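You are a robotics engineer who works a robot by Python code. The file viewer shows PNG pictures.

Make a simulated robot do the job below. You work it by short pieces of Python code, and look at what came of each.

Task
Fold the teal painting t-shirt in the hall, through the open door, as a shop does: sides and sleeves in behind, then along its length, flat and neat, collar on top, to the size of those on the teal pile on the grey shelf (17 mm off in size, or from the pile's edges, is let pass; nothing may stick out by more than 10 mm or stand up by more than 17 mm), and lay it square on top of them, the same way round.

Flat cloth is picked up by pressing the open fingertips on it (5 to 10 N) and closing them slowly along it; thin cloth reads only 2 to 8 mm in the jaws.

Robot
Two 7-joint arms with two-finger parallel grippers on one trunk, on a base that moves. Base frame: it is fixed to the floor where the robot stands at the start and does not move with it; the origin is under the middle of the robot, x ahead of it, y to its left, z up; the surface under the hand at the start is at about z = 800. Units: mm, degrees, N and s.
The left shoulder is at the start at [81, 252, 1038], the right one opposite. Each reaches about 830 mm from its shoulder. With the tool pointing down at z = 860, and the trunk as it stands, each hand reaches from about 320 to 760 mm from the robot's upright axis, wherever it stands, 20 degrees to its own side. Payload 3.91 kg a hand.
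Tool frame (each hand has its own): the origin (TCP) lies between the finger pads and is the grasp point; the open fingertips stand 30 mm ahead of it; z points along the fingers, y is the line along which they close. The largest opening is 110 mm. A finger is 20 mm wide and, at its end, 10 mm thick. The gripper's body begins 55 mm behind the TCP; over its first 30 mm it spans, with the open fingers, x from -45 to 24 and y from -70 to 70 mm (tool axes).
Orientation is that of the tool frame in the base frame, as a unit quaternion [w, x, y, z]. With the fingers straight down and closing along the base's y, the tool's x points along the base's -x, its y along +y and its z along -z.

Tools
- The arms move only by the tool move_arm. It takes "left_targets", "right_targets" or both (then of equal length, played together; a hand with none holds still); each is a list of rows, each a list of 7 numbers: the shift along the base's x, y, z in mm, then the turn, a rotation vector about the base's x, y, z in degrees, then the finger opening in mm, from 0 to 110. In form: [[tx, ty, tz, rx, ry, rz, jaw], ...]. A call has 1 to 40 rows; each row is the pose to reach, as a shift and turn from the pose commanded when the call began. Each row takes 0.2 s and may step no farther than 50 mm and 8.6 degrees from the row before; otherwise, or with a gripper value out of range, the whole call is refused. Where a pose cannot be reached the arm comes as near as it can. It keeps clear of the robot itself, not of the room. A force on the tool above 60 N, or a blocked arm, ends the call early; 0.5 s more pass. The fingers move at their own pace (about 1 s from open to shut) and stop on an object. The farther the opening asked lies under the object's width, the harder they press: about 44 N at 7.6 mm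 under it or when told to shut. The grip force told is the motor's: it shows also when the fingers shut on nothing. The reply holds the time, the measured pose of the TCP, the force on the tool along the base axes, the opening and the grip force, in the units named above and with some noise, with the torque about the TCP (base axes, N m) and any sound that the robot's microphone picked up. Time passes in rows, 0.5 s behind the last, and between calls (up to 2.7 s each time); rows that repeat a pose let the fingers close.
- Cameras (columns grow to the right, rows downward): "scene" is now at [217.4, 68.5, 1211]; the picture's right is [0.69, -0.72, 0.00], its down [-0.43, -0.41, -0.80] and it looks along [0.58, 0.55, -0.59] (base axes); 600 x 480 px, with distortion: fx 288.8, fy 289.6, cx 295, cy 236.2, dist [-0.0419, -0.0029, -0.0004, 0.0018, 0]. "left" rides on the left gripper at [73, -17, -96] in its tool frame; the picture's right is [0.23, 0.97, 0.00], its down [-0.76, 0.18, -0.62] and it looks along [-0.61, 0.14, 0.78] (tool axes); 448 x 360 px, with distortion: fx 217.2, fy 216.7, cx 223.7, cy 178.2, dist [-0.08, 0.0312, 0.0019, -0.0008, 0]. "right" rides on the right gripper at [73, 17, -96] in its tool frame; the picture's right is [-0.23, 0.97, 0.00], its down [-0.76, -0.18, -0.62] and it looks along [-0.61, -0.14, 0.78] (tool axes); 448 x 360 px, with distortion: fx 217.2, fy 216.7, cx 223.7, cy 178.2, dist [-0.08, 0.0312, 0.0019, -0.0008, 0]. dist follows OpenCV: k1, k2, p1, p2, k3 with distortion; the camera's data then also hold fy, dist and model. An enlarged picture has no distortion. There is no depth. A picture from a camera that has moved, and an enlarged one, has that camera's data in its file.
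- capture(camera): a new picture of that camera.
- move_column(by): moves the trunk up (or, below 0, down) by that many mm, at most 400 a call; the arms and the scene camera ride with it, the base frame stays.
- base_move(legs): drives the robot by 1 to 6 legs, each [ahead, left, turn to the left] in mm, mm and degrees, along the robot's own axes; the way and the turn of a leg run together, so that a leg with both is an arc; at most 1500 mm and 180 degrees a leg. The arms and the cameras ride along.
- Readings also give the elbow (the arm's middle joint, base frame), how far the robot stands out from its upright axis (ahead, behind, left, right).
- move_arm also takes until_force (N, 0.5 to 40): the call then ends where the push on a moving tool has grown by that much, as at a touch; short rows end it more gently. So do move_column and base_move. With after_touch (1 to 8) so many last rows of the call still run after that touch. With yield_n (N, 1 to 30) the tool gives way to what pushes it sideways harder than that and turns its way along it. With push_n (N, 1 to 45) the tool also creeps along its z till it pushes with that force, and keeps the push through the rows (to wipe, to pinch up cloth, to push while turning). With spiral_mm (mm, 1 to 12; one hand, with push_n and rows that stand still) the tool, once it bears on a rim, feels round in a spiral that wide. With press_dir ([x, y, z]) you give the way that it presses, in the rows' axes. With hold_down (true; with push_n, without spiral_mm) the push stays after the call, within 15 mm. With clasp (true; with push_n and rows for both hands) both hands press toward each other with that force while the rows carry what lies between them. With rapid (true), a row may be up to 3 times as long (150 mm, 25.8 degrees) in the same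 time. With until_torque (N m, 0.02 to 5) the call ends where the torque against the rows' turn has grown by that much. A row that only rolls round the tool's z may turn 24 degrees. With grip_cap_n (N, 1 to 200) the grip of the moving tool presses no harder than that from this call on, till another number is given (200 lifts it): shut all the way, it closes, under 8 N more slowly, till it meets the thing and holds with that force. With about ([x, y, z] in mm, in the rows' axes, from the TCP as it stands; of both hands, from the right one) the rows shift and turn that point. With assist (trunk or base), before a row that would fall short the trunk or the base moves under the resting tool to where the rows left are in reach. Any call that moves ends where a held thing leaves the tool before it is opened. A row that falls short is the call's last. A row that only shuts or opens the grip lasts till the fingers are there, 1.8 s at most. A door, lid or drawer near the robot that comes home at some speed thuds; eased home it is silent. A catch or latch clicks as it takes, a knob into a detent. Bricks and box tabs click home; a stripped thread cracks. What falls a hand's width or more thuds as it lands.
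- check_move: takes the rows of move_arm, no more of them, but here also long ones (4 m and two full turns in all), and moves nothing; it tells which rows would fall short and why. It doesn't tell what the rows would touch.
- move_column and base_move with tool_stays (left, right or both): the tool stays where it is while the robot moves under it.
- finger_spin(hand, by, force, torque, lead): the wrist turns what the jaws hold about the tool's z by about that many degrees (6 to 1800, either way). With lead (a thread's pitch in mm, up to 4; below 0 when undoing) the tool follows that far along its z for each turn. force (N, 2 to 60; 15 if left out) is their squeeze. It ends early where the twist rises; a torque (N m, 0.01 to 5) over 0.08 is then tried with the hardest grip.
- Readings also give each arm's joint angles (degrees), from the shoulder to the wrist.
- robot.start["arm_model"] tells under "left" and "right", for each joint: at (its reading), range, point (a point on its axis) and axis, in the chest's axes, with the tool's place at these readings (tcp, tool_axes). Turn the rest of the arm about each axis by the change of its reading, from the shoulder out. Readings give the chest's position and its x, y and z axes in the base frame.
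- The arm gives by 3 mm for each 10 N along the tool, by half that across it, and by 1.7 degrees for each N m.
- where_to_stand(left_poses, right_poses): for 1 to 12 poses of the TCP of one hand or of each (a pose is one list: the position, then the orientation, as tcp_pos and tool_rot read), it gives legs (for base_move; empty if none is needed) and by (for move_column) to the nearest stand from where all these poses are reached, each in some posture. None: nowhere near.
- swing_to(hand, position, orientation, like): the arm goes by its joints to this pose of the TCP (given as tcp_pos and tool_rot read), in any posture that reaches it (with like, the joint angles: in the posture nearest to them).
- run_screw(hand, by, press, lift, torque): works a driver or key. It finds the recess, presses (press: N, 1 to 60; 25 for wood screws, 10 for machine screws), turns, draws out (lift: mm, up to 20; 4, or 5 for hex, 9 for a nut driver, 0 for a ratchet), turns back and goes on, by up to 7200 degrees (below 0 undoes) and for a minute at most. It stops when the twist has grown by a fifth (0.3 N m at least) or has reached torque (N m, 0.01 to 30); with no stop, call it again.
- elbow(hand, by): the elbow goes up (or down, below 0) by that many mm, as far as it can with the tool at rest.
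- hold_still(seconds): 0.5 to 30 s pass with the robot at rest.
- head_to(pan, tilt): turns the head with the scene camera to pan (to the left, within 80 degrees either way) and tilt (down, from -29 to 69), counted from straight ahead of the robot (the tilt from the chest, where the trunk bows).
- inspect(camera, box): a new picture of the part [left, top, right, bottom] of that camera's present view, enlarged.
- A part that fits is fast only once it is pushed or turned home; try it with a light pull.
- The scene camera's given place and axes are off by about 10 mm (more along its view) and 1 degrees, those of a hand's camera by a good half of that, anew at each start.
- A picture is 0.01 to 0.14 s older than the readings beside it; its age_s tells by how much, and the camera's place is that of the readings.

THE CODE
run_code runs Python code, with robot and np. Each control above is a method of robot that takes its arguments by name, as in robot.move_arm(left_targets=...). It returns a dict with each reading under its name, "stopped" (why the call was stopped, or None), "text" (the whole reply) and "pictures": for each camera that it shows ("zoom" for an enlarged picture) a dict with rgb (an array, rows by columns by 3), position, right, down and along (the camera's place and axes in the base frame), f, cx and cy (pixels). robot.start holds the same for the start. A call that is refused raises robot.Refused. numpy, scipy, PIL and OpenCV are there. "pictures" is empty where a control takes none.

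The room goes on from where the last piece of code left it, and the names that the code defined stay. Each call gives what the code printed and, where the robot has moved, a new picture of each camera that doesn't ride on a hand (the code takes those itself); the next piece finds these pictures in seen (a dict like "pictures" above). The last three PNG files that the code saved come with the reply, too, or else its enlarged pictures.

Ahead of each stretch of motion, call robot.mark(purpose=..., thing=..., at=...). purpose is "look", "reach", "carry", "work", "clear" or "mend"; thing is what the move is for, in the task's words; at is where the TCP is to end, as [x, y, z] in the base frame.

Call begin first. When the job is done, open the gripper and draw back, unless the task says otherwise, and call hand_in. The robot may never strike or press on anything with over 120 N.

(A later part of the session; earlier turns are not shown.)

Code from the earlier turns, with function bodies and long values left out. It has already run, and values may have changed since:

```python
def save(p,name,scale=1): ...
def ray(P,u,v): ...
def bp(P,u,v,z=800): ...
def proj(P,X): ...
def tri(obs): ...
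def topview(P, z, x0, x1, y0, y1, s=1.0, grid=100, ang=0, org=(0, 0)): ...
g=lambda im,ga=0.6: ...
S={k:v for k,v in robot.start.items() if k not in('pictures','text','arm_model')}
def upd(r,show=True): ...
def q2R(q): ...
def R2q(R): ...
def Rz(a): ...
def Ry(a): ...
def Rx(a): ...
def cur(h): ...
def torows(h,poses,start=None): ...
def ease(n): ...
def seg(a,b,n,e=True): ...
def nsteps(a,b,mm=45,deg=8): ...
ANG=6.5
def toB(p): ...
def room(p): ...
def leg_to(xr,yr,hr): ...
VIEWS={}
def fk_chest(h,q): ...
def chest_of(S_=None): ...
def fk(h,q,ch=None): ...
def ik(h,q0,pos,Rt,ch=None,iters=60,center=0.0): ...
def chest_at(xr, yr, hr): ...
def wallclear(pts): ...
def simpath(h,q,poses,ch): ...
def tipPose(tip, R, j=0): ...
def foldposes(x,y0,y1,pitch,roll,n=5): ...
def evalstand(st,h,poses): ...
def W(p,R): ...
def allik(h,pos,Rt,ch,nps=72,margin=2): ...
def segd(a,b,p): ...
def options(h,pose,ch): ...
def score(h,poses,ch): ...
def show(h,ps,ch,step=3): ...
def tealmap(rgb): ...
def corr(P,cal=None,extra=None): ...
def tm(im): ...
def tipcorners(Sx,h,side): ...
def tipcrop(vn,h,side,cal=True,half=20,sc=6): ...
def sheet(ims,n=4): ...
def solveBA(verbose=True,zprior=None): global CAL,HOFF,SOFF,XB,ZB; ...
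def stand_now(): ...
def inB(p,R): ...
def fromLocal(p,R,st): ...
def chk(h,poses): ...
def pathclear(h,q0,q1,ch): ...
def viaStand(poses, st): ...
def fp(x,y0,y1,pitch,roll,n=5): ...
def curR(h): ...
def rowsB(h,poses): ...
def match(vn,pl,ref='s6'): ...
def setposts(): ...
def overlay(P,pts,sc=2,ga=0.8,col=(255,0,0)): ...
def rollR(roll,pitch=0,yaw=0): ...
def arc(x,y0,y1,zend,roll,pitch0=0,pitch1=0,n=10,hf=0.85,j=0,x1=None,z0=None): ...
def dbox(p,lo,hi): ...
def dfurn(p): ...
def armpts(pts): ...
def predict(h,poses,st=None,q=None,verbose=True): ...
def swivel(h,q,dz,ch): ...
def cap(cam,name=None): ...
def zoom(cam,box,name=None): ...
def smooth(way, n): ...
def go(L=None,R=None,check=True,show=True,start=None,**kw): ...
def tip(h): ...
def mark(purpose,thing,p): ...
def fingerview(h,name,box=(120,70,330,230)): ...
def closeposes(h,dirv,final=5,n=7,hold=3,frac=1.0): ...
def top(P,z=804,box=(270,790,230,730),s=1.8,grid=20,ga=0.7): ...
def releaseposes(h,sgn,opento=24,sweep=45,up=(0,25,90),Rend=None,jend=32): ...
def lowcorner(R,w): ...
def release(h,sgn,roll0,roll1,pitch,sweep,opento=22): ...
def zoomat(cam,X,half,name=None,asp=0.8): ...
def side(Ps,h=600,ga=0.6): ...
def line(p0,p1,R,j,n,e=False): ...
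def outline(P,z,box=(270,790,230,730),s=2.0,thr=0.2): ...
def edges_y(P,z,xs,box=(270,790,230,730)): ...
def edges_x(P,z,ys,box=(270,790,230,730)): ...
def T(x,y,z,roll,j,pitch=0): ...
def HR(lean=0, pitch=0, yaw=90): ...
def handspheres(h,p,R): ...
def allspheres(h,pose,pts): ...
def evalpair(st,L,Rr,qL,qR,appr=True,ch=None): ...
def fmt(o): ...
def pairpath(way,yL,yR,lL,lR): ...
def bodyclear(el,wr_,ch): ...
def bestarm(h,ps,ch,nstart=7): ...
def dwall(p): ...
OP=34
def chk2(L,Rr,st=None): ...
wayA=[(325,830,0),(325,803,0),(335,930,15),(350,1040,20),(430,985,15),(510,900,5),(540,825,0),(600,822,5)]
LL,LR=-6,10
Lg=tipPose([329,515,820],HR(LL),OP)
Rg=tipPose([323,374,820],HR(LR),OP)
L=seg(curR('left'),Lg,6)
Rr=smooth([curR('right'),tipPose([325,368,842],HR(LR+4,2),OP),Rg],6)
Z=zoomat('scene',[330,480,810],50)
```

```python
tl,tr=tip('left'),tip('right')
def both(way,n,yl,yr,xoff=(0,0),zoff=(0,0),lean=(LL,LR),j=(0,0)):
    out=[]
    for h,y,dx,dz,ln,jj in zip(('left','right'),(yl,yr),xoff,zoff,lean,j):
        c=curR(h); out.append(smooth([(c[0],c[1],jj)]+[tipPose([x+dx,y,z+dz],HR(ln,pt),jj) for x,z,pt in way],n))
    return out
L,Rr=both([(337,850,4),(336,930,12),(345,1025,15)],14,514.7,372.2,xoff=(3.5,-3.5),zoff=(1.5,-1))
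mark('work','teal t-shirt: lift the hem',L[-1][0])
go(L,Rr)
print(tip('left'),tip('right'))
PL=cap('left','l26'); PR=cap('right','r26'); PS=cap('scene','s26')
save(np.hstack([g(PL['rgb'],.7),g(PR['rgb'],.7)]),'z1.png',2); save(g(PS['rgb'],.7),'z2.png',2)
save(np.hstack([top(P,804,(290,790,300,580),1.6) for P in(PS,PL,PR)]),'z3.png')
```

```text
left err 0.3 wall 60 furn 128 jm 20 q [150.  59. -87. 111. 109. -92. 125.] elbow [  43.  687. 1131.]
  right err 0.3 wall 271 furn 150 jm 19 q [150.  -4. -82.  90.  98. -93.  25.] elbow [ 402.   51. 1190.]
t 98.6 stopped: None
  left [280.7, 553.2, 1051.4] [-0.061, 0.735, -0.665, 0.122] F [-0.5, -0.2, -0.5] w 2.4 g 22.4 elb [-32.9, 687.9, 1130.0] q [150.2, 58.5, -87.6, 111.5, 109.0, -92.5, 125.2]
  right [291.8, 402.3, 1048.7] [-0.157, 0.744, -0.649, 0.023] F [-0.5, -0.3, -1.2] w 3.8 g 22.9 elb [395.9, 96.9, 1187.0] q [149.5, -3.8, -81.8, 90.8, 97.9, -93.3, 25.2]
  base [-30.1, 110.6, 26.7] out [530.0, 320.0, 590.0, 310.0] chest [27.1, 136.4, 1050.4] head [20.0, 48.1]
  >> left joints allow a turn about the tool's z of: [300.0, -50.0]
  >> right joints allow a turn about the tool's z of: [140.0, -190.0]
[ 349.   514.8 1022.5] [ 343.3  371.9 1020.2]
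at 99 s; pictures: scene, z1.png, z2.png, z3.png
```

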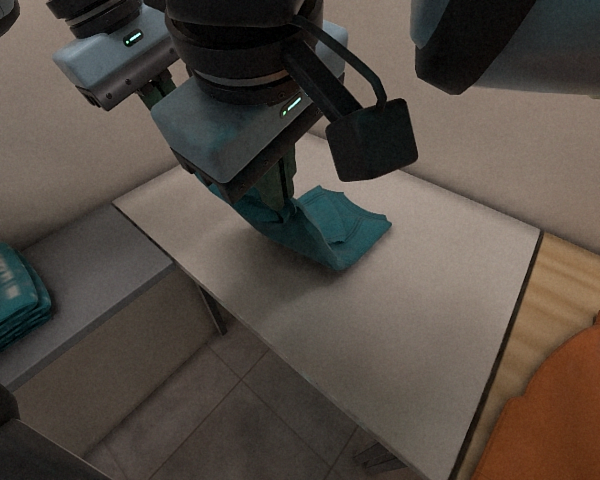

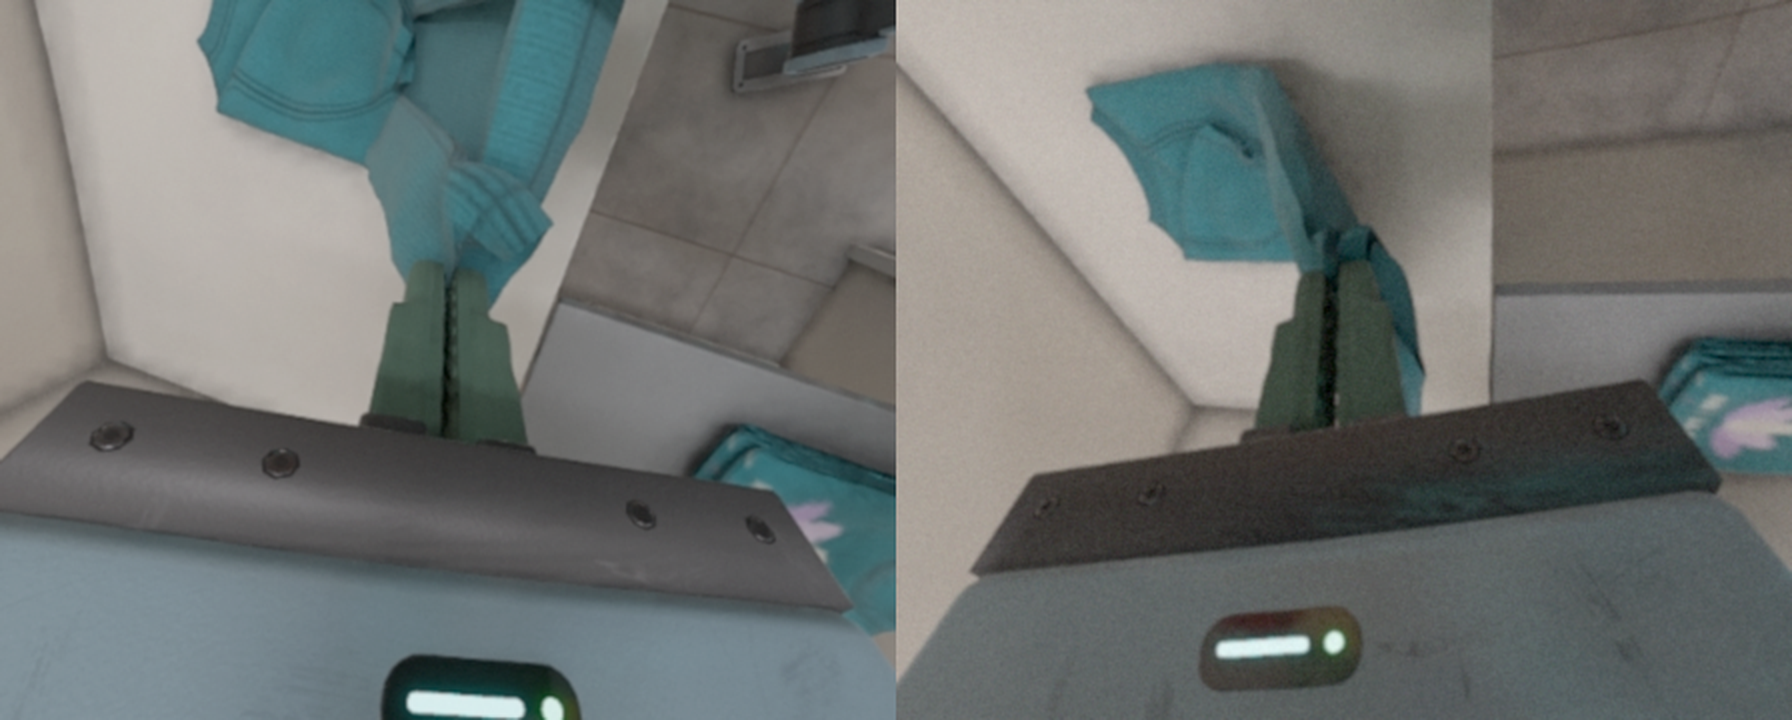

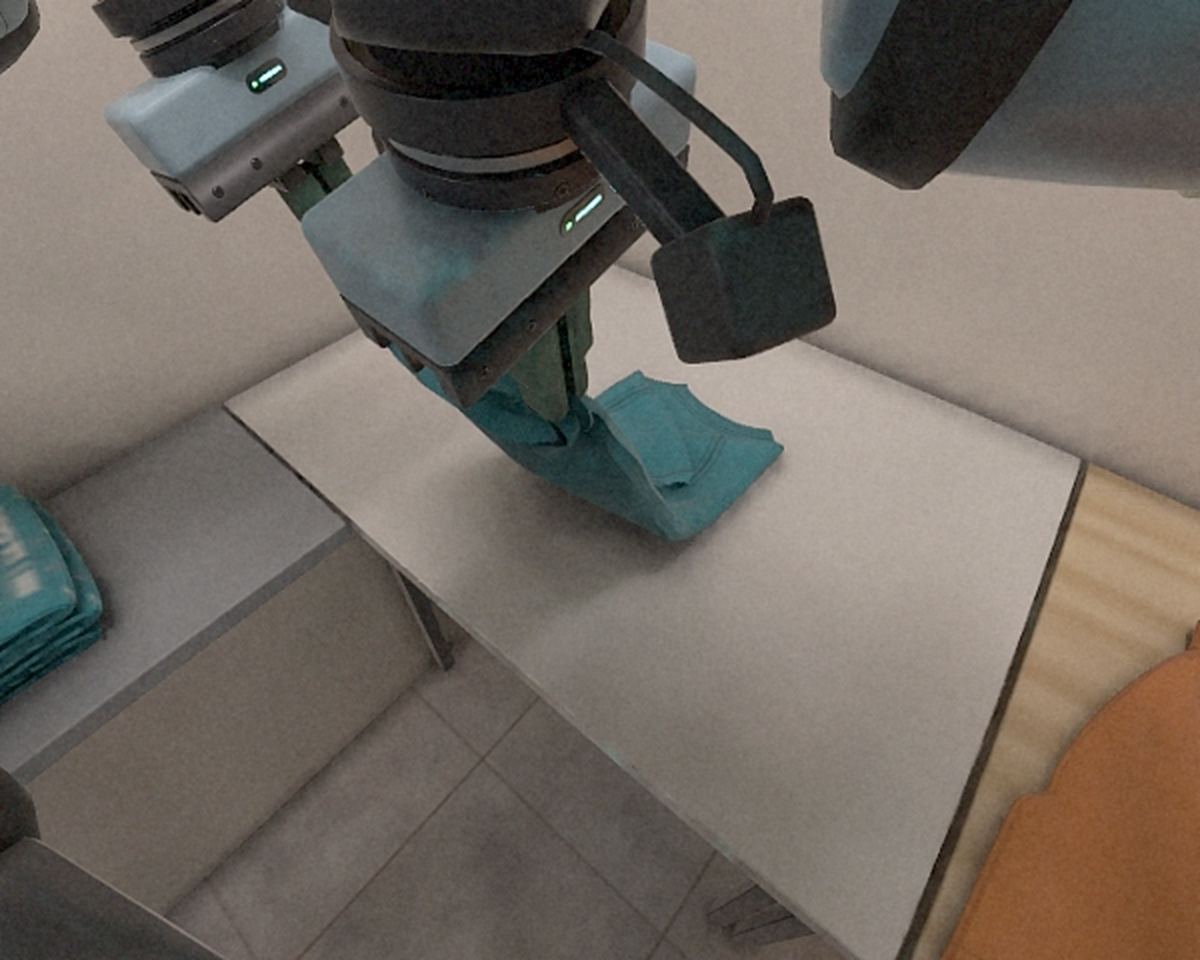

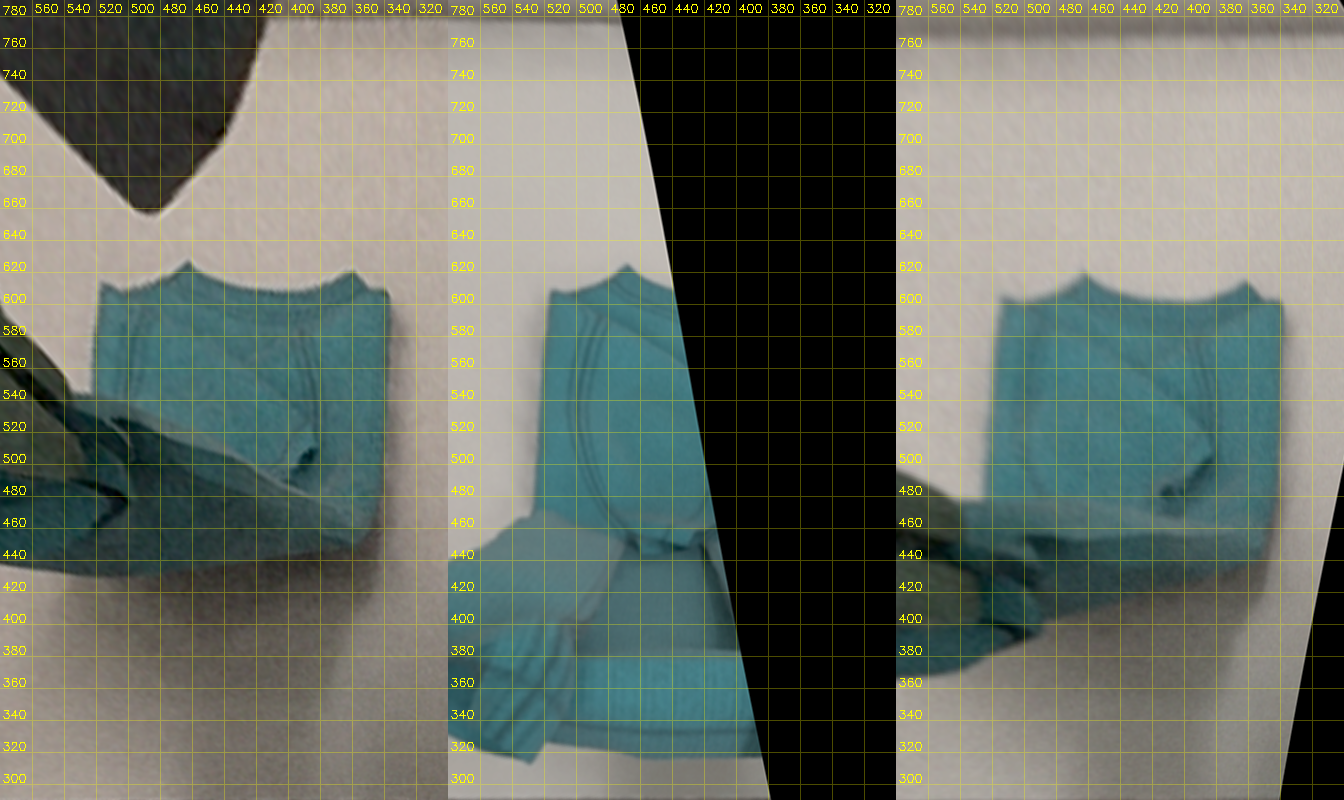

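```python
def both2(way,n,lean=(LL,LR),j=(0,0),dx=(0,0),dz=(0,0),half=71.3):
    out=[]
    for h,sg,ddx,ddz,ln,jj in zip(('left','right'),(1,-1),dx,dz,lean,j):
        c=curR(h); out.append(smooth([(c[0],c[1],jj)]+[tipPose([x+ddx,y+sg*half,z+ddz],HR(ln,pt),jj) for x,y,z,pt in way],n))
    return out
L,Rr=both2([(412,440,988,10),(472,436,962,6),(527,432,921,3),(560,429,870,1),(572,428,827,0)],17,dx=(3,-3),dz=(2,-1))
print(fmt(evalpair(stand_now(),L,Rr,S['left_joint angles'],S['right_joint angles'],False)))
mark('work','teal t-shirt: fold along its length',L[-1][0])
go(L,Rr)
print(tip('left'),tip('right'))
PL=cap('left','l27'); PR=cap('right','r27'); PS=cap('scene','s27')
save(np.hstack([g(PL['rgb'],.7),g(PR['rgb'],.7)]),'z1.png',2); Z=zoomat('scene',[490,435,815],90,'s27z'); save(g(Z['rgb'],.7),'z2.png',1.8)
save(np.hstack([top(P,812,(360,680,300,580),2) for P in(Z,PL,PR)]),'z3.png')
```

```text
l err 0 jm 21 wall 70 furn 158 body 178 | r err 0 jm 21 wall 143 furn 149 body 40 | pair 23
  left err 0.2 wall 72 furn 158 jm 21 q [127.  13. -97.  40. 103. -87.  97.] elbow [ 266.  531. 1054.]
  right err 0.2 wall 155 furn 149 jm 20 q [124.   2. -90.  55.  93. -80. -17.] elbow [ 452.   33. 1042.]
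t 103.3 stopped: None
  left [514.4, 565.6, 859.6] [0.031, 0.745, -0.665, 0.041] F [-0.5, -0.2, 0.6] w 2.4 g 22.6 elb [202.9, 559.1, 1053.7] q [126.6, 13.2, -97.0, 40.9, 102.6, -87.0, 96.9]
  right [525.1, 413.6, 855.3] [-0.058, 0.744, -0.663, -0.065] F [-0.1, -0.5, 0.4] w 3.8 g 22.6 elb [445.0, 84.0, 1040.1] q [123.4, 2.2, -89.2, 55.4, 92.2, -81.1, -16.9]
  base [-30.1, 110.6, 26.7] out [760.0, 320.0, 370.0, 310.0] chest [27.0, 136.2, 1051.1] head [20.0, 48.1]
  >> left joints allow a turn about the tool's z of: [270.0, -70.0]
  >> right joints allow a turn about the tool's z of: [190.0, -150.0]
[575.4 500.7 829.8] [568.5 356.7 825.8]
at 103 s; pictures: scene, z1.png, z2.png, z3.png
```

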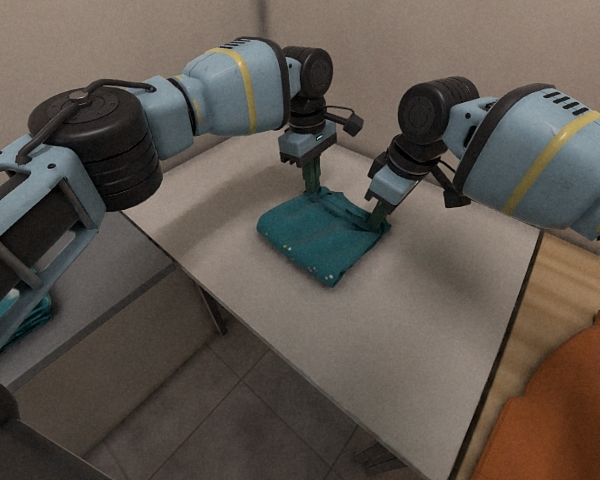

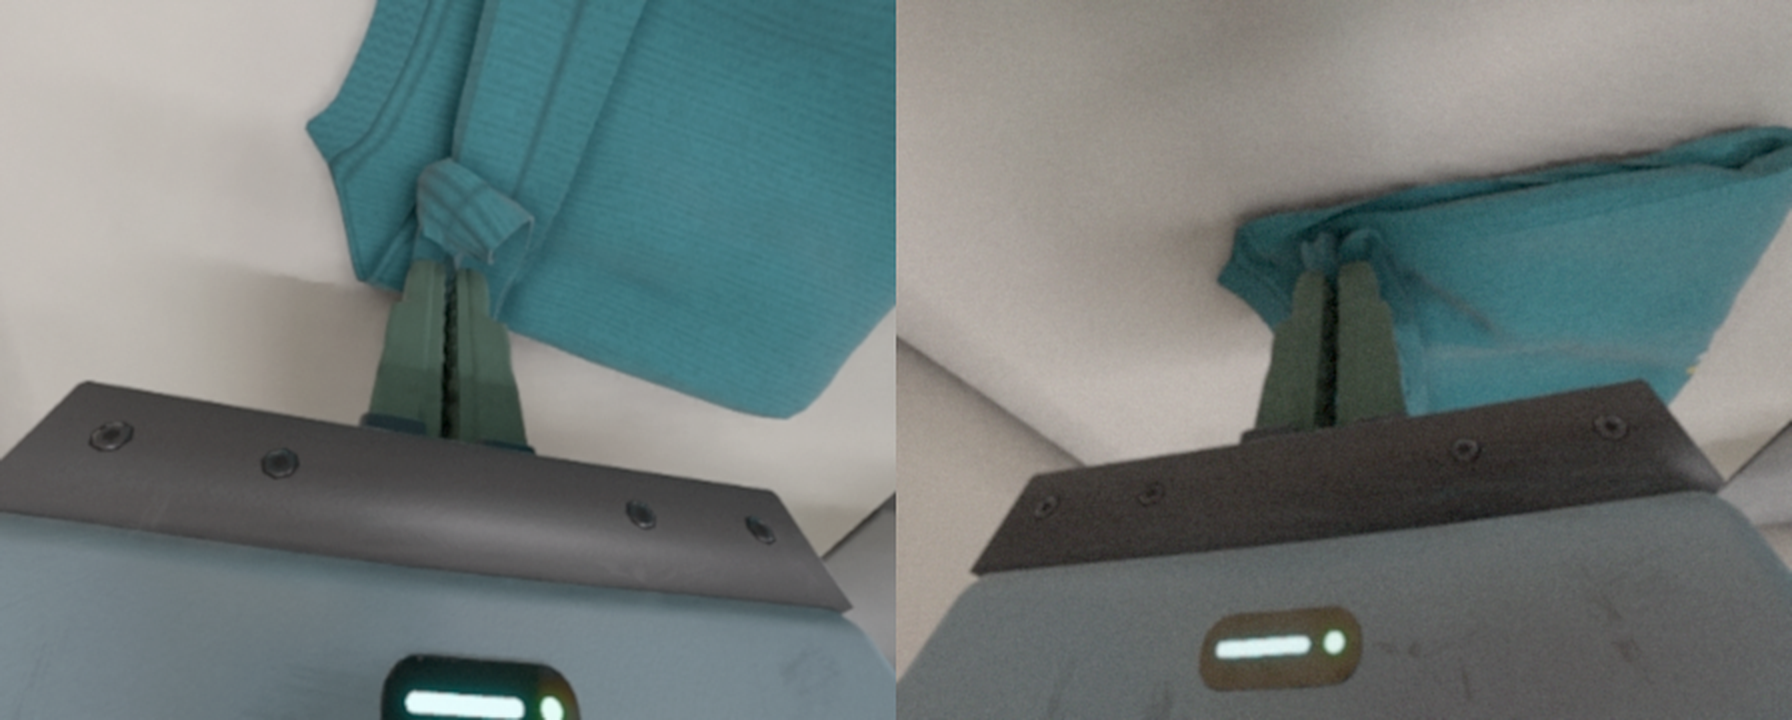

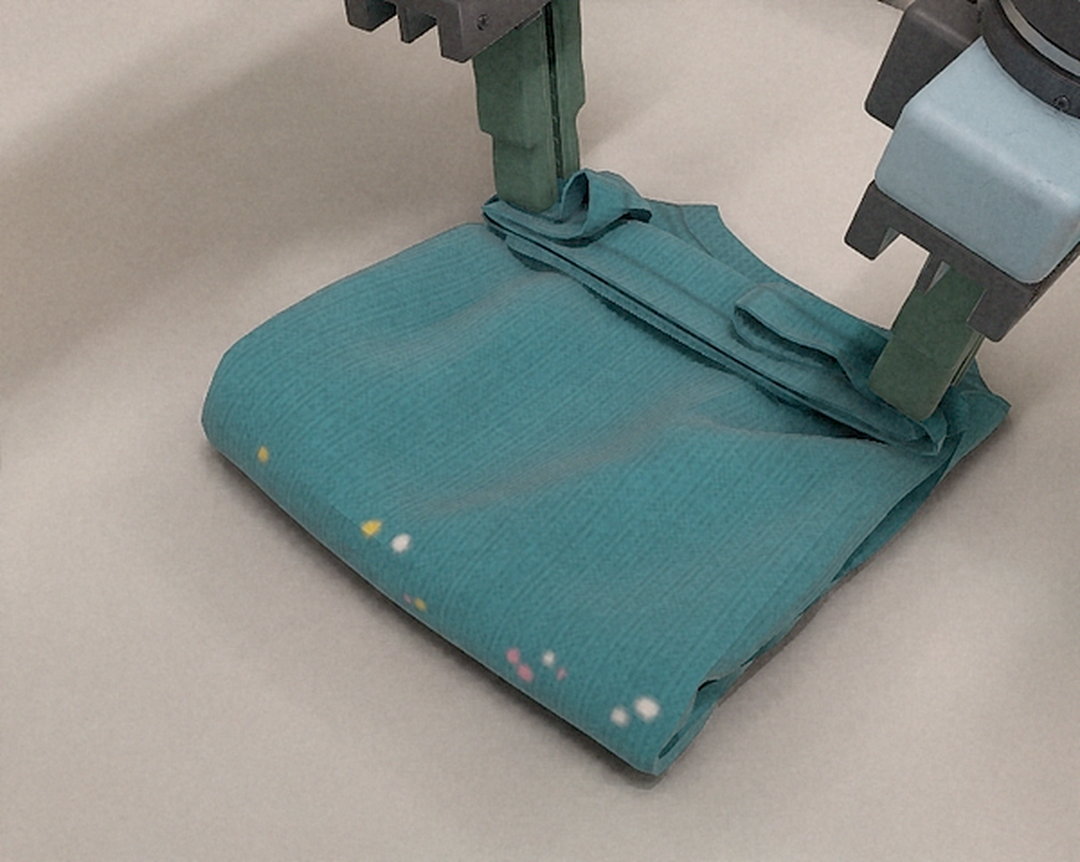

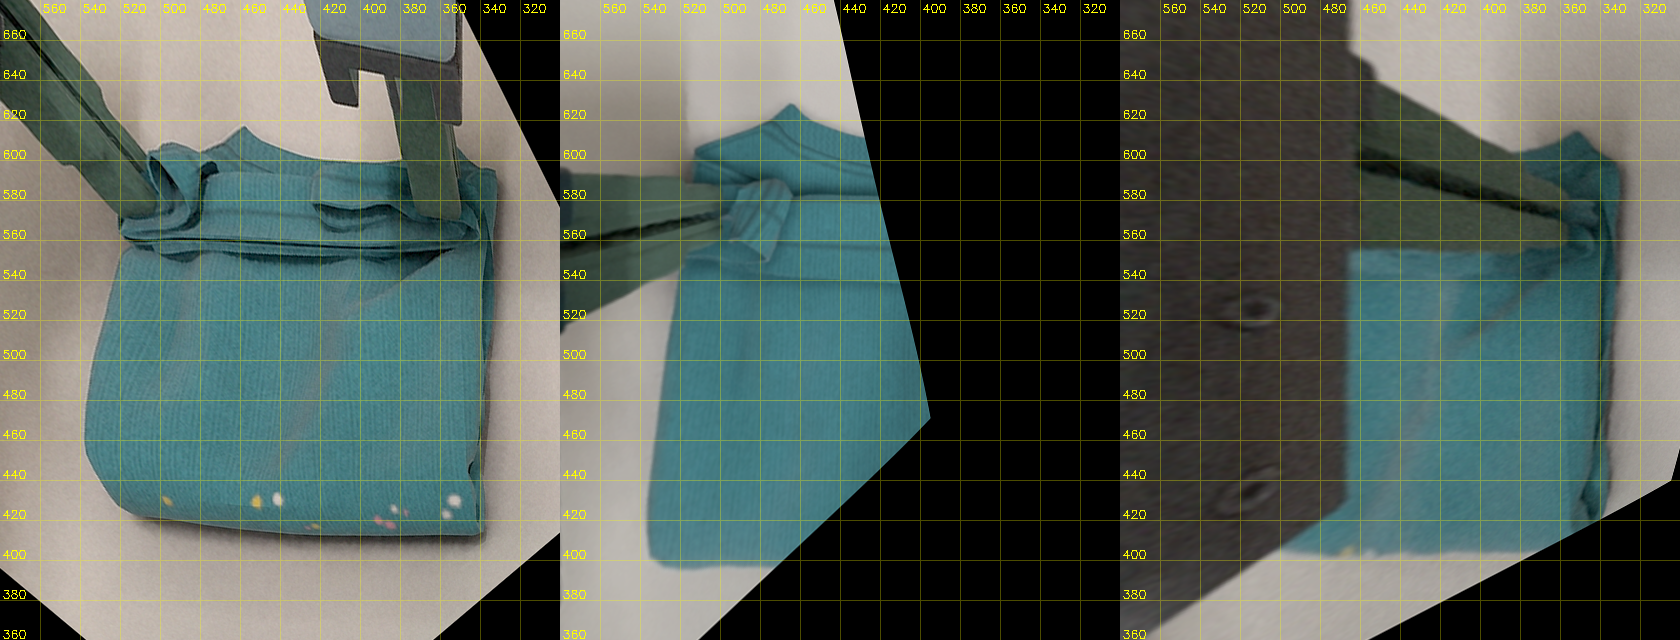

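```python
def byfinger(x,y,z,R,w,side=-1):
    # pose from the inner bottom edge of the finger on the room -x (side=-1) or +x side
    ax=R.apply([0,1,0]); ax=ax*np.sign(ax[0]); return tipPose(np.array([x,y,z])-side*ax*w/2,R,w)
def relhem(h,ln,dz):
    t=tip(h); x0,y=t[0],t[1]; out=[]
    for dx,z,pt,w in((-5,827,0,10),(-9,833,2,18),(-18,837,5,36),(-28,837,9,52),(-36,831,12,56),(-39,823,13,56),(-38,820,13,56)):
        out.append(byfinger(x0+dx,y,z+dz,HR(ln,pt),w))
    for dx in(-31,-22,-12,-2,8,18,28,36): out.append(byfinger(x0+dx,y,819.5+dz,HR(ln,14),56))
    return out
L=relhem('left',LL,3); Rr=relhem('right',LR,0)
L+=smooth([L[-1],tipPose([635,502,855],HR(LL,15),50),tipPose([590,510,900],HR(LL+3,12),44)],5)
Rr+=smooth([Rr[-1],tipPose([628,355,852],HR(LR,15),50),tipPose([585,335,900],HR(LR+4,12),44)],5)
print(fmt(evalpair(stand_now(),L,Rr,S['left_joint angles'],S['right_joint angles'],False)))
mark('work','teal t-shirt: let go and smooth the hem',L[14][0])
go(L,Rr)
PL=cap('left','l28'); PR=cap('right','r28'); PS=cap('scene','s28')
save(np.hstack([g(PL['rgb'],.7),g(PR['rgb'],.7)]),'z1.png',2); Z=zoomat('scene',[505,435,815],90,'s28z'); save(g(Z['rgb'],.7),'z2.png',1.8)
save(np.hstack([top(P,812,(360,680,300,580),2) for P in(Z,PL,PR)]),'z3.png')
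```

```text
l err 0 jm 27 wall 102 furn 150 body 169 | r err 0 jm 25 wall 109 furn 148 body 155 | pair 24
  left err 0.2 wall 139 furn 150 jm 27 q [133.  20. -96.  55.  99. -81. 104.] elbow [ 240.  566. 1092.]
  right err 0.3 wall 145 furn 148 jm 24 q [131.  11. -89.  72.  87. -78.  -9.] elbow [ 466.  -17. 1083.]
t 108.0 stopped: None
  left [521.9, 573.4, 928.7] [-0.059, 0.738, -0.667, 0.088] F [-0.2, 0.0, 0.0] w 42.7 g 0.0 elb [175.0, 590.0, 1090.9] q [133.1, 20.2, -95.3, 54.4, 98.7, -81.4, 103.3]
  right [538.2, 391.6, 929.2] [-0.158, 0.745, -0.648, -0.022] F [-0.6, -0.7, -1.0] w 44.1 g 0.0 elb [464.0, 35.9, 1085.9] q [131.6, 10.9, -90.3, 71.9, 87.6, -78.0, -9.3]
  base [-30.1, 110.6, 26.7] out [760.0, 320.0, 410.0, 350.0] chest [26.9, 136.4, 1050.7] head [20.0, 48.1]
  >> left joints allow a turn about the tool's z of: [270.0, -70.0]
  >> right joints allow a turn about the tool's z of: [180.0, -160.0]
at 108 s; pictures: scene, z1.png, z2.png, z3.png
```

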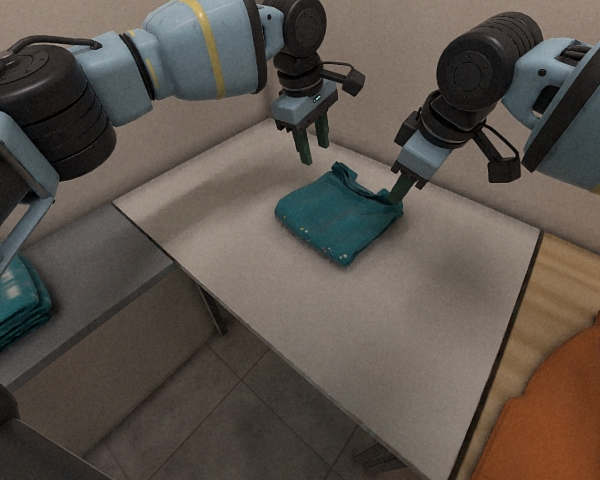

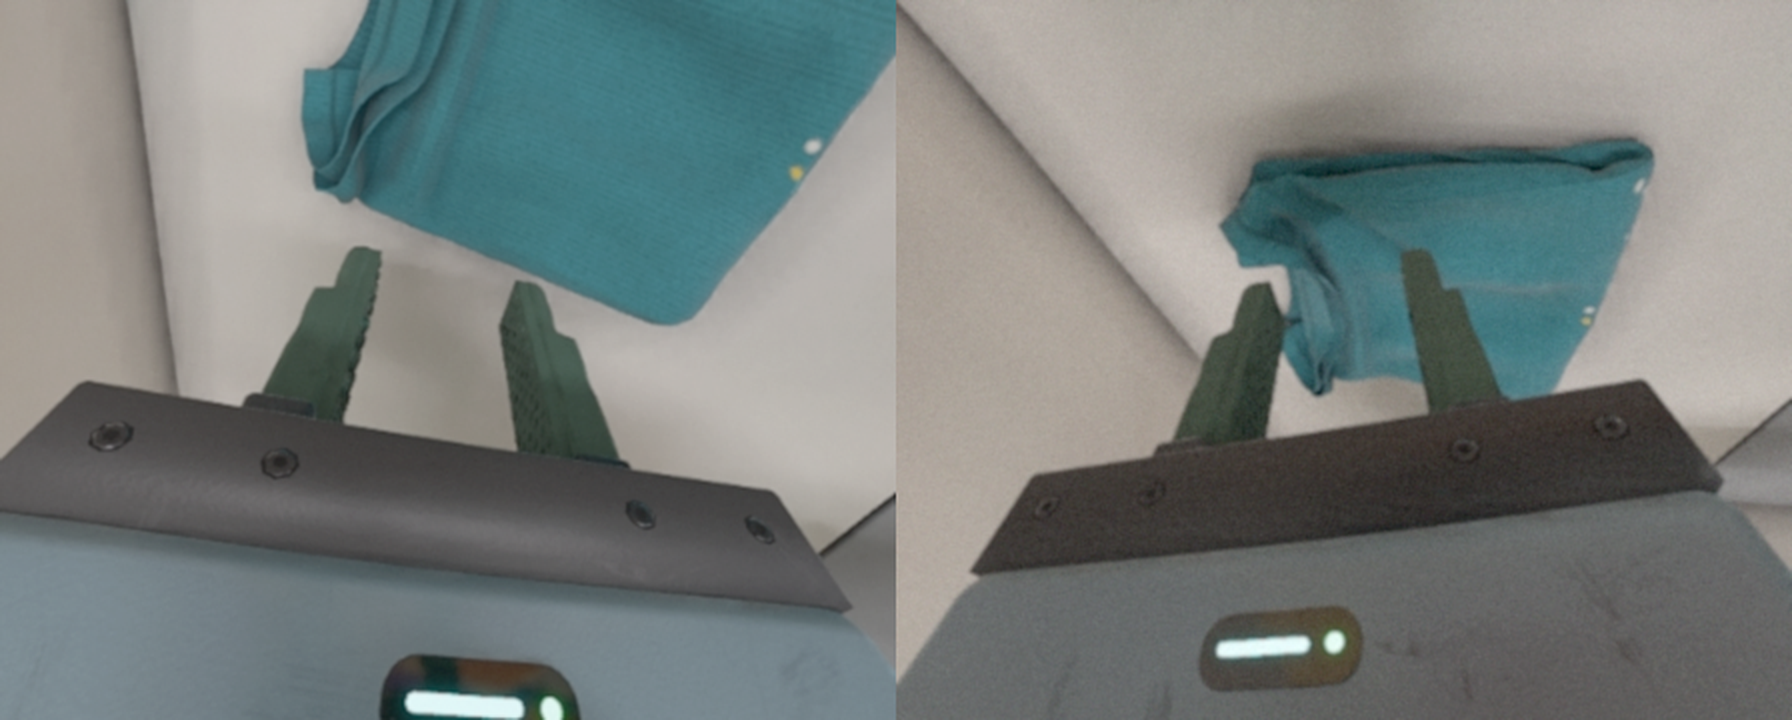

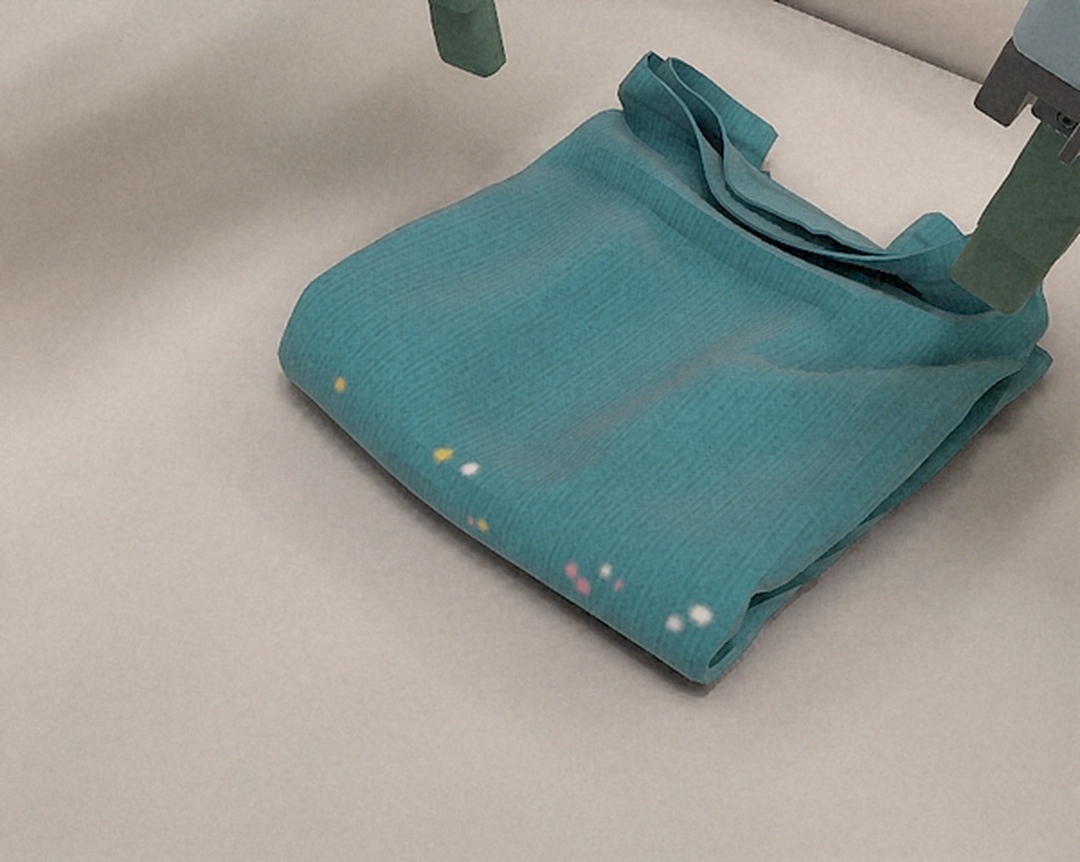

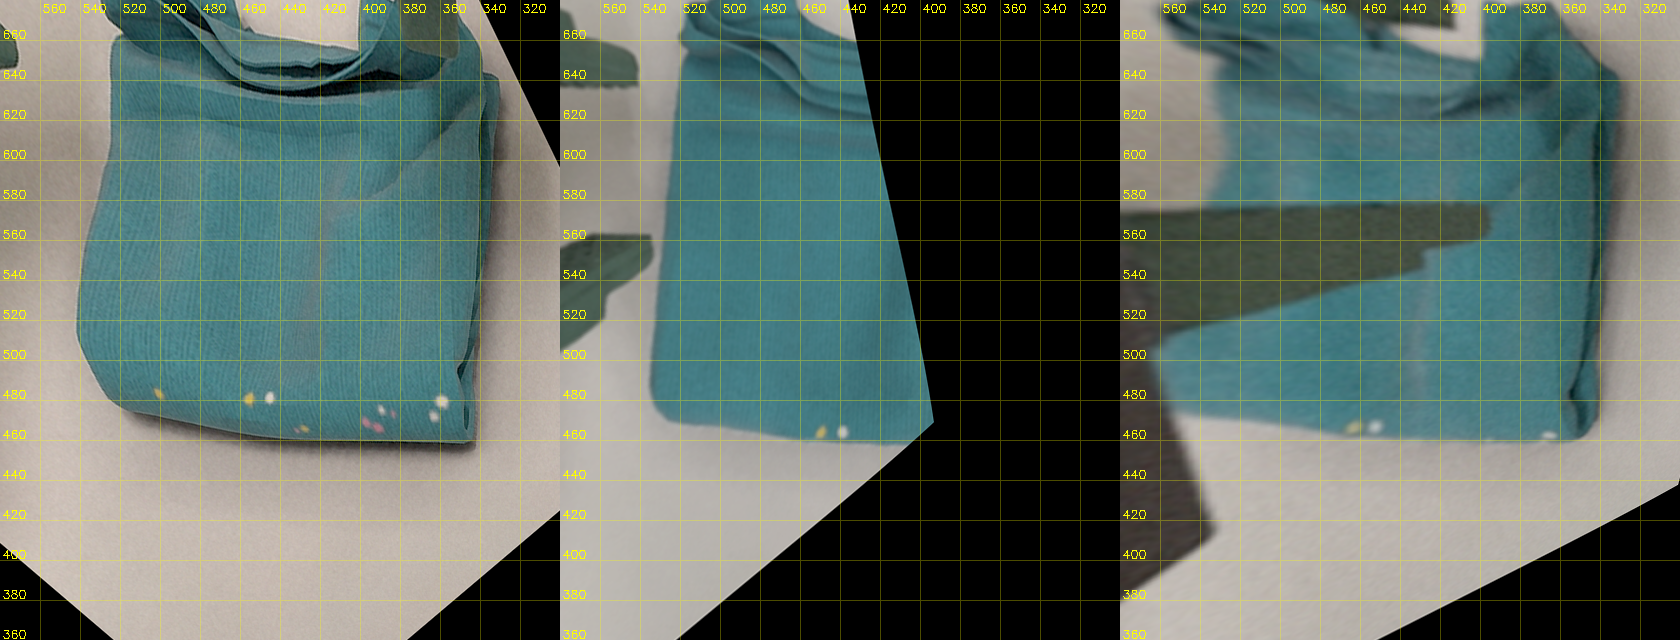

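```python
A=zoomat('scene',[650,440,820],48,'a28'); B=zoomat('left',[650,470,820],75,'b28'); Cc=zoomat('right',[650,420,820],85,'c28')
save(side([A],750),'z1.png'); save(side([B,Cc],700),'z2.png')
Dd=zoomat('right',[520,370,815],110,'d28'); Ee=zoomat('left',[520,490,815],130,'e28'); save(side([Dd,Ee],700),'z3.png')
```

```text
at 108 s; pictures: z1.png, z2.png, z3.png
```

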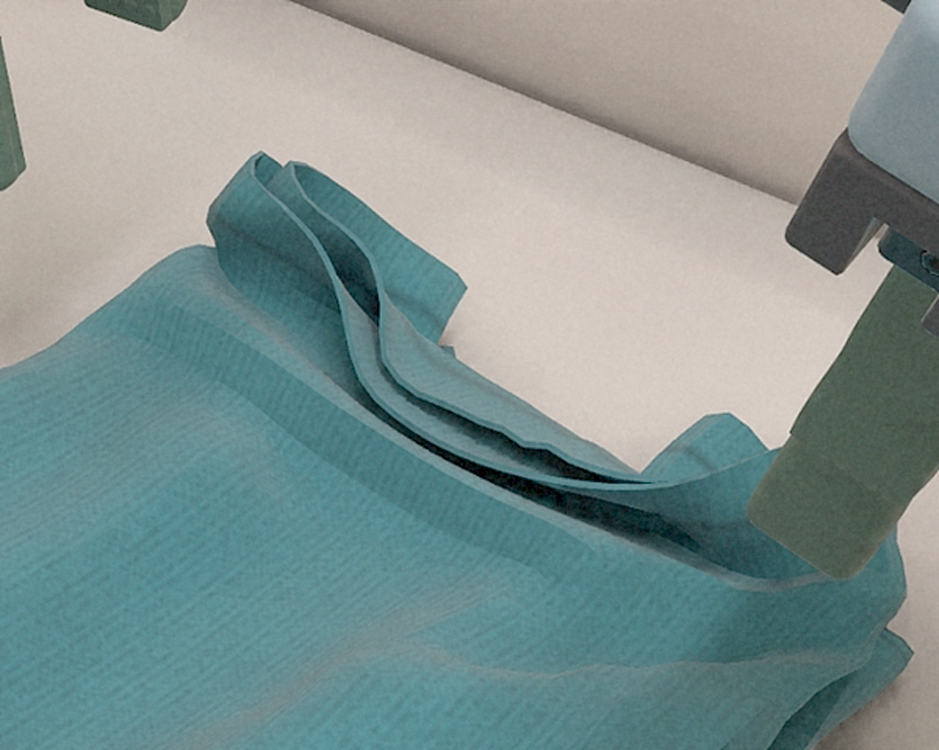

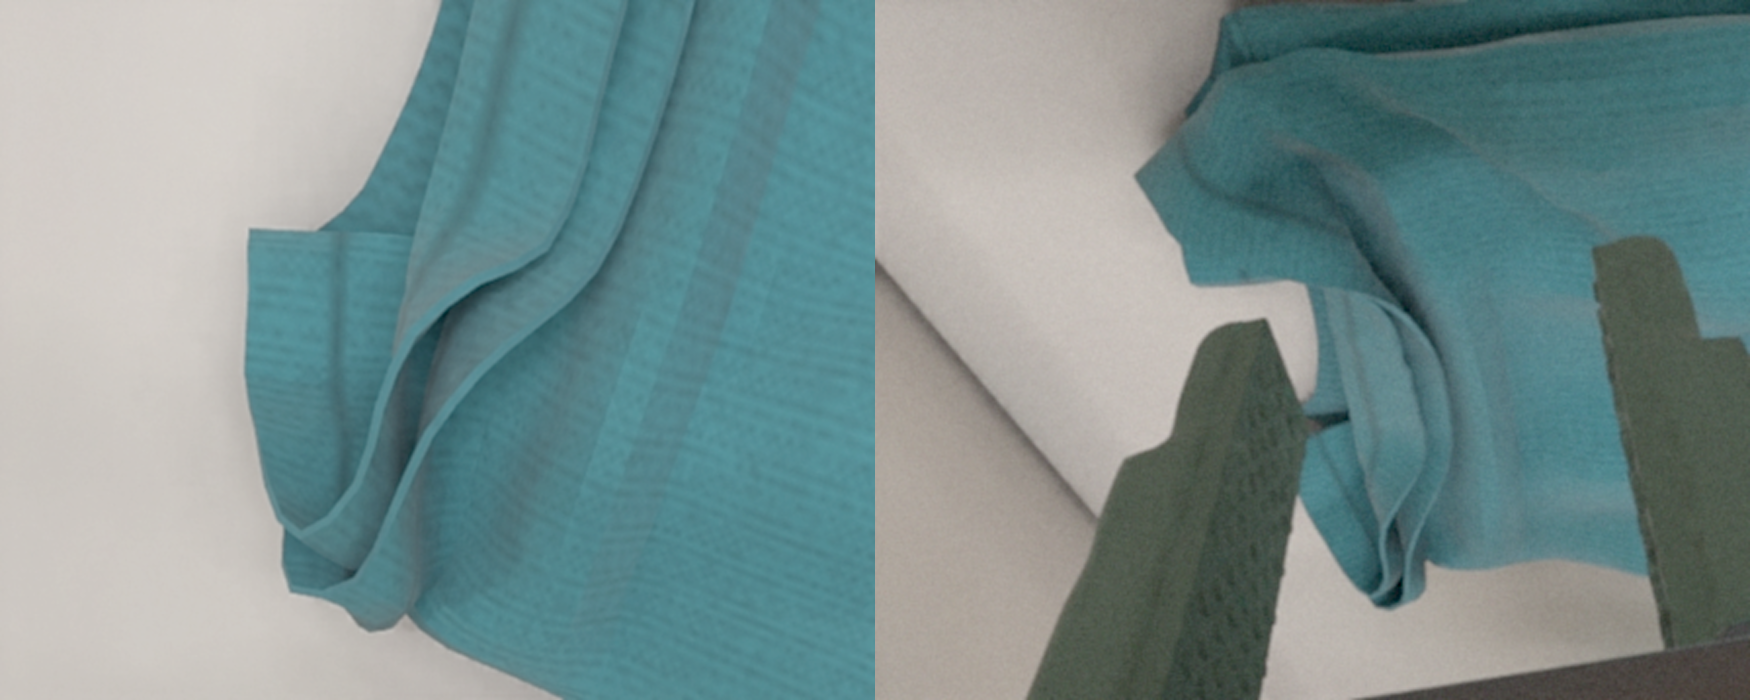

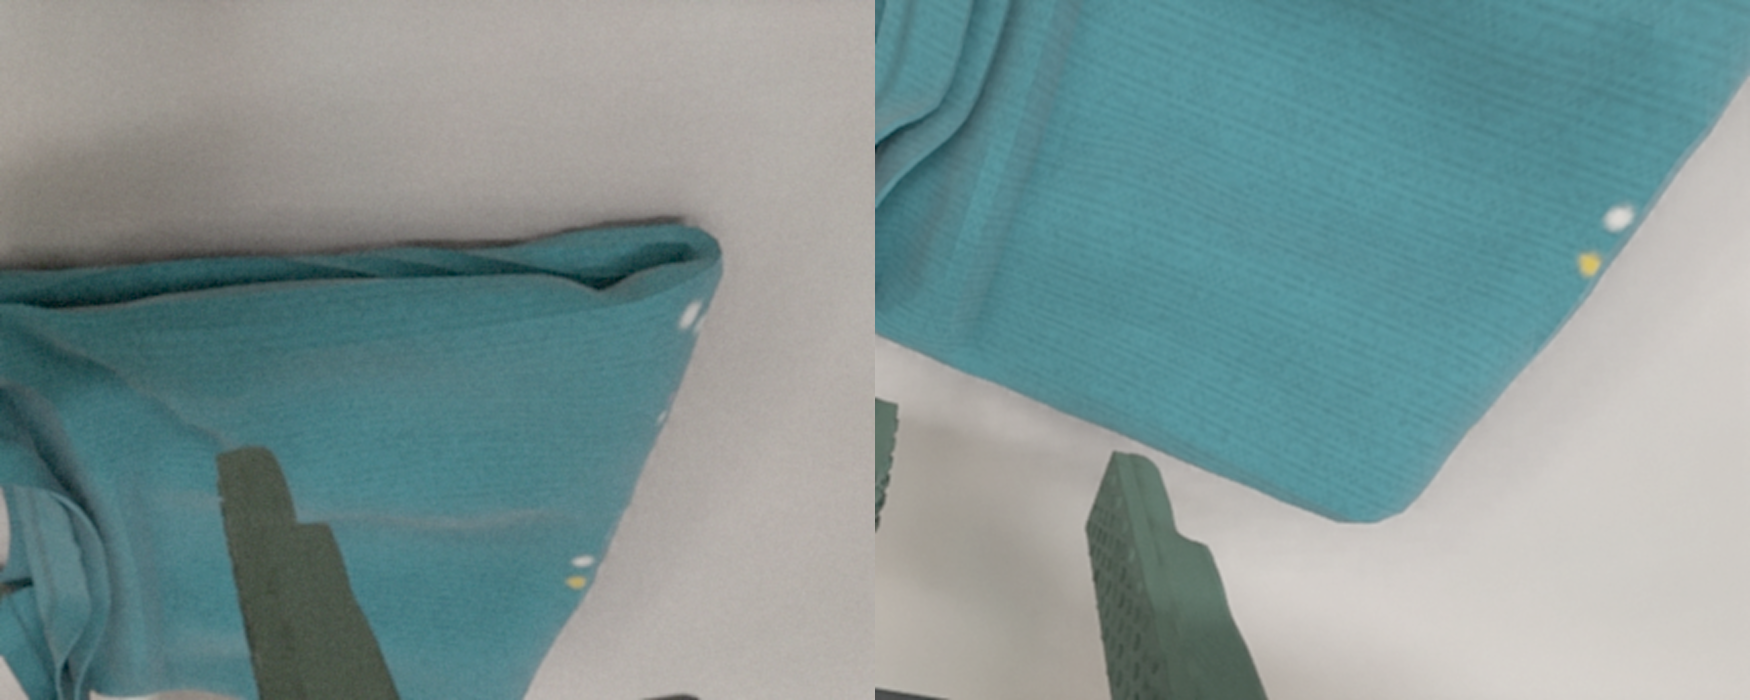

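```python
def pick(P,u,v,h): s=P['rgb'].shape[0]/h; return (corr(P),(u+.5)*s-.5,(v+.5)*s-.5)
a_=lambda u,v:pick(VIEWS['a28'],u,v,750); b_=lambda u,v:pick(VIEWS['b28'],u,v,700); c_=lambda u,v:pick(VIEWS['c28'],u-875,v,700); d_=lambda u,v:pick(VIEWS['d28'],u,v,700); e_=lambda u,v:pick(VIEWS['e28'],u-875,v,700); z_=lambda u,v:pick(VIEWS['s28z'],u,v,862)
for n,o in dict(Lflapcorner=[a_(467,288),b_(249,229),c_(1306,432)],Lcrease_in=[a_(293,160),b_(303,530),c_(1388,592)],Lcrease_out=[a_(260,152),b_(352,580)],Rflapcorner=[a_(730,414),c_(1190,284)],Rshoulder=[a_(913,652),c_(1224,16)],Lcollar=[a_(452,347),c_(1306,414)],
   spotY=[z_(442,454),e_(1589,263),d_(576,582)],spotW=[z_(469,469),e_(1618,218),d_(583,561)],spotW2=[z_(700,615),d_(690,315)],midedge=[a_(384,362),b_(550,248)],kink=[z_(752,596),d_(598,288)]).items():
    X,e=tri(o); print(n,room(X),np.array(e))
print('R tip',[room(bp(*c_(1135,176),z)) for z in(803,810,818)])
print('neck',[room(bp(*b_(420,60),802)),room(bp(*b_(320,228),802))])
print('nose',[room(bp(*z_(u,v),z)) for u,v,z in((707,682,803),(500,545,803),(300,390,803))],room(bp(*d_(721,250),812)),room(bp(*e_(1600,282),815)),room(bp(*e_(1420,495),815)))
```

```text
Lflapcorner [679.3 462.4 814.3] [3.4 6.  9. ]
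Lcrease_in [654.3 496.2 847.6] [2.1 4.2 6.1]
Lcrease_out [648.7 500.5 852.7] [0.5 0.5]
Rflapcorner [675.5 392.4 819.4] [0.1 0.1]
Rshoulder [643.  331.7 810.5] [0.5 0.5]
Lcollar [670.8 457.1 807.5] [0.9 0.9]
spotY [471.2 448.8 824.3] [0.6 1.  0.4]
spotW [471.4 438.7 824.5] [0.8 1.1 0.4]
spotW2 [468.7 354.6 826.8] [0.6 0.6]
midedge [633.3 454.3 827.7] [0.4 0.4]
kink [487.  348.8 822.1] [0.5 0.5]
R tip [array([685.7, 371.8, 803. ]), array([680.8, 366.9, 810. ]), array([675.3, 361.2, 818. ])]
neck [array([665. , 436.5, 802. ]), array([679.7, 461.7, 802. ])]
nose [array([467. , 347.3, 803. ]), array([469.3, 423.4, 803. ]), array([479.6, 515.3, 803. ])] [460.9 350.1 812. ] [460.5 452.8 815. ] [469.5 518.5 815. ]
at 108 s; pictures: none, as the robot has not moved
```

```python
qL=S['left_joint angles']; qR=S['right_joint angles']
for st in((40,120,20),(40,130,25),(50,110,22),(40,150,20),(55,130,28)):
    L=[tipPose([597,465,830],HR(0),10),tipPose([597,465,808],HR(0),10),tipPose([637,465,808],HR(0),85),tipPose([600,480,880],HR(2),60),tipPose([478,498,850],HR(6,0,86),44),tipPose([482,498,810],HR(6,0,86),44),tipPose([490,498,920],HR(8,0,88),8),tipPose([480,500,1060],HR(12,-15),8)]
    Rr=[tipPose([560,280,890],HR(22,5),44)]*3+[tipPose([520,310,880],HR(24,3),44),tipPose([476,368,850],HR(24,0,86),48),tipPose([480,368,812],HR(24,0,86),48),tipPose([486,368,920],HR(27,0,88),8),tipPose([480,370,1060],HR(32,-15),8)]
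    print(st,fmt(evalpair(st,L,Rr,qL,qR)),chk2(L,Rr,st)[:200])
```

```text
(40, 120, 20) l err 0 jm 1 wall 75 furn 146 body 170 | r err 0 jm 34 wall 162 furn 126 body 155 | pair 6 every row is in reach
(40, 130, 25) l err 0 jm 1 wall 75 furn 142 body 143 | r err 0 jm 32 wall 162 furn 126 body 158 | pair 6 every row is in reach
(50, 110, 22) l err 0 jm 1 wall 75 furn 146 body 168 | r err 0 jm 34 wall 162 furn 126 body 151 | pair 6 every row is in reach
(40, 150, 20) l err 0 jm 1 wall 75 furn 146 body 166 | r err 0 jm 34 wall 162 furn 126 body 155 | pair 6 every row is in reach
(55, 130, 28) l err 0 jm 1 wall 75 furn 142 body 140 | r err 0 jm 27 wall 138 furn 127 body 149 | pair 6 every row is in reach
at 108 s; pictures: scene
```

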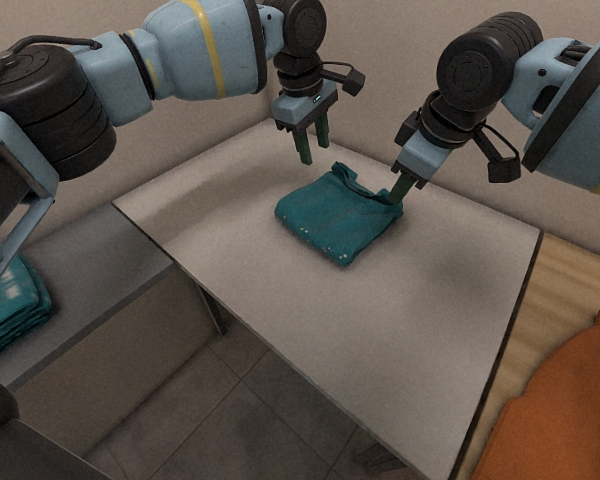

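```python
mark('mend','teal t-shirt: curled hem',[598,462,838])
upd(robot.base_move(legs=[leg_to(45,125,23)]),False); STAND=7; print(stand_now(),tip('left'),tip('right'))
L=smooth([curR('left'),tipPose([600,468,865],HR(0,2),6),tipPose([597,462,826],HR(0),0)],7)
Rr=smooth([curR('right'),tipPose([540,285,885],HR(24,3,88),48)],7)
print(fmt(evalpair(stand_now(),L,Rr,S['left_joint angles'],S['right_joint angles'],False)))
go(L,Rr,show=False)
go([curR('left')[:2]+(0,)]*6,push_n=3,press_dir=[0,0,-1]); print(tip('left'))
save(fingerview('left','l29',(90,40,360,256)),'z1.png'); Z=zoomat('scene',[600,440,815],75,'s29z'); save(g(Z['rgb'],.7),'z2.png',1.6)
```

```text
(np.float64(45.55232377401542), np.float64(122.43033038747902), 23.1) [633.  551.5 899.3] [637.3 377.3 900.9]
l err 0 jm 28 wall 108 furn 163 body 179 | r err 0 jm 34 wall 106 furn 174 body 171 | pair 30
  left err 0.2 wall 127 furn 163 jm 28 q [ 129.   14. -100.   62.   99.  -85.  114.] elbow [ 305.  561. 1067.]
  right err 0.2 wall 134 furn 175 jm 34 q [128.  34. -87. 110.  88. -71.  12.] elbow [ 551. -111. 1062.]
  left err 0.0 wall 127 furn 163 jm 30 q [ 129.   14. -100.   62.   98.  -85.  115.] elbow [ 306.  561. 1067.]
t 112.9 stopped: None
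  left [540.7, 526.8, 850.6] [-0.002, 0.747, -0.665, 0.001] F [-0.4, -0.2, 1.3] w 0.0 g 0.3 elb [240.1, 593.1, 1064.1] q [128.7, 13.9, -99.7, 62.3, 98.2, -84.7, 114.7]
  right [504.9, 332.3, 912.5] [-0.156, 0.721, -0.66, -0.141] F [-0.3, -1.4, -0.8] w 46.9 g 0.0 elb [561.1, -48.1, 1061.1] q [127.3, 34.0, -86.5, 110.2, 87.8, -70.9, 12.0]
  base [31.6, 126.9, 29.6] out [700.0, 320.0, 380.0, 480.0] chest [88.3, 158.6, 1050.7] head [20.0, 48.1]
  >> left joints allow a turn about the tool's z of: [280.0, -60.0]
[597.  462.2 820.6]
at 113 s; pictures: scene, z1.png, z2.png
```

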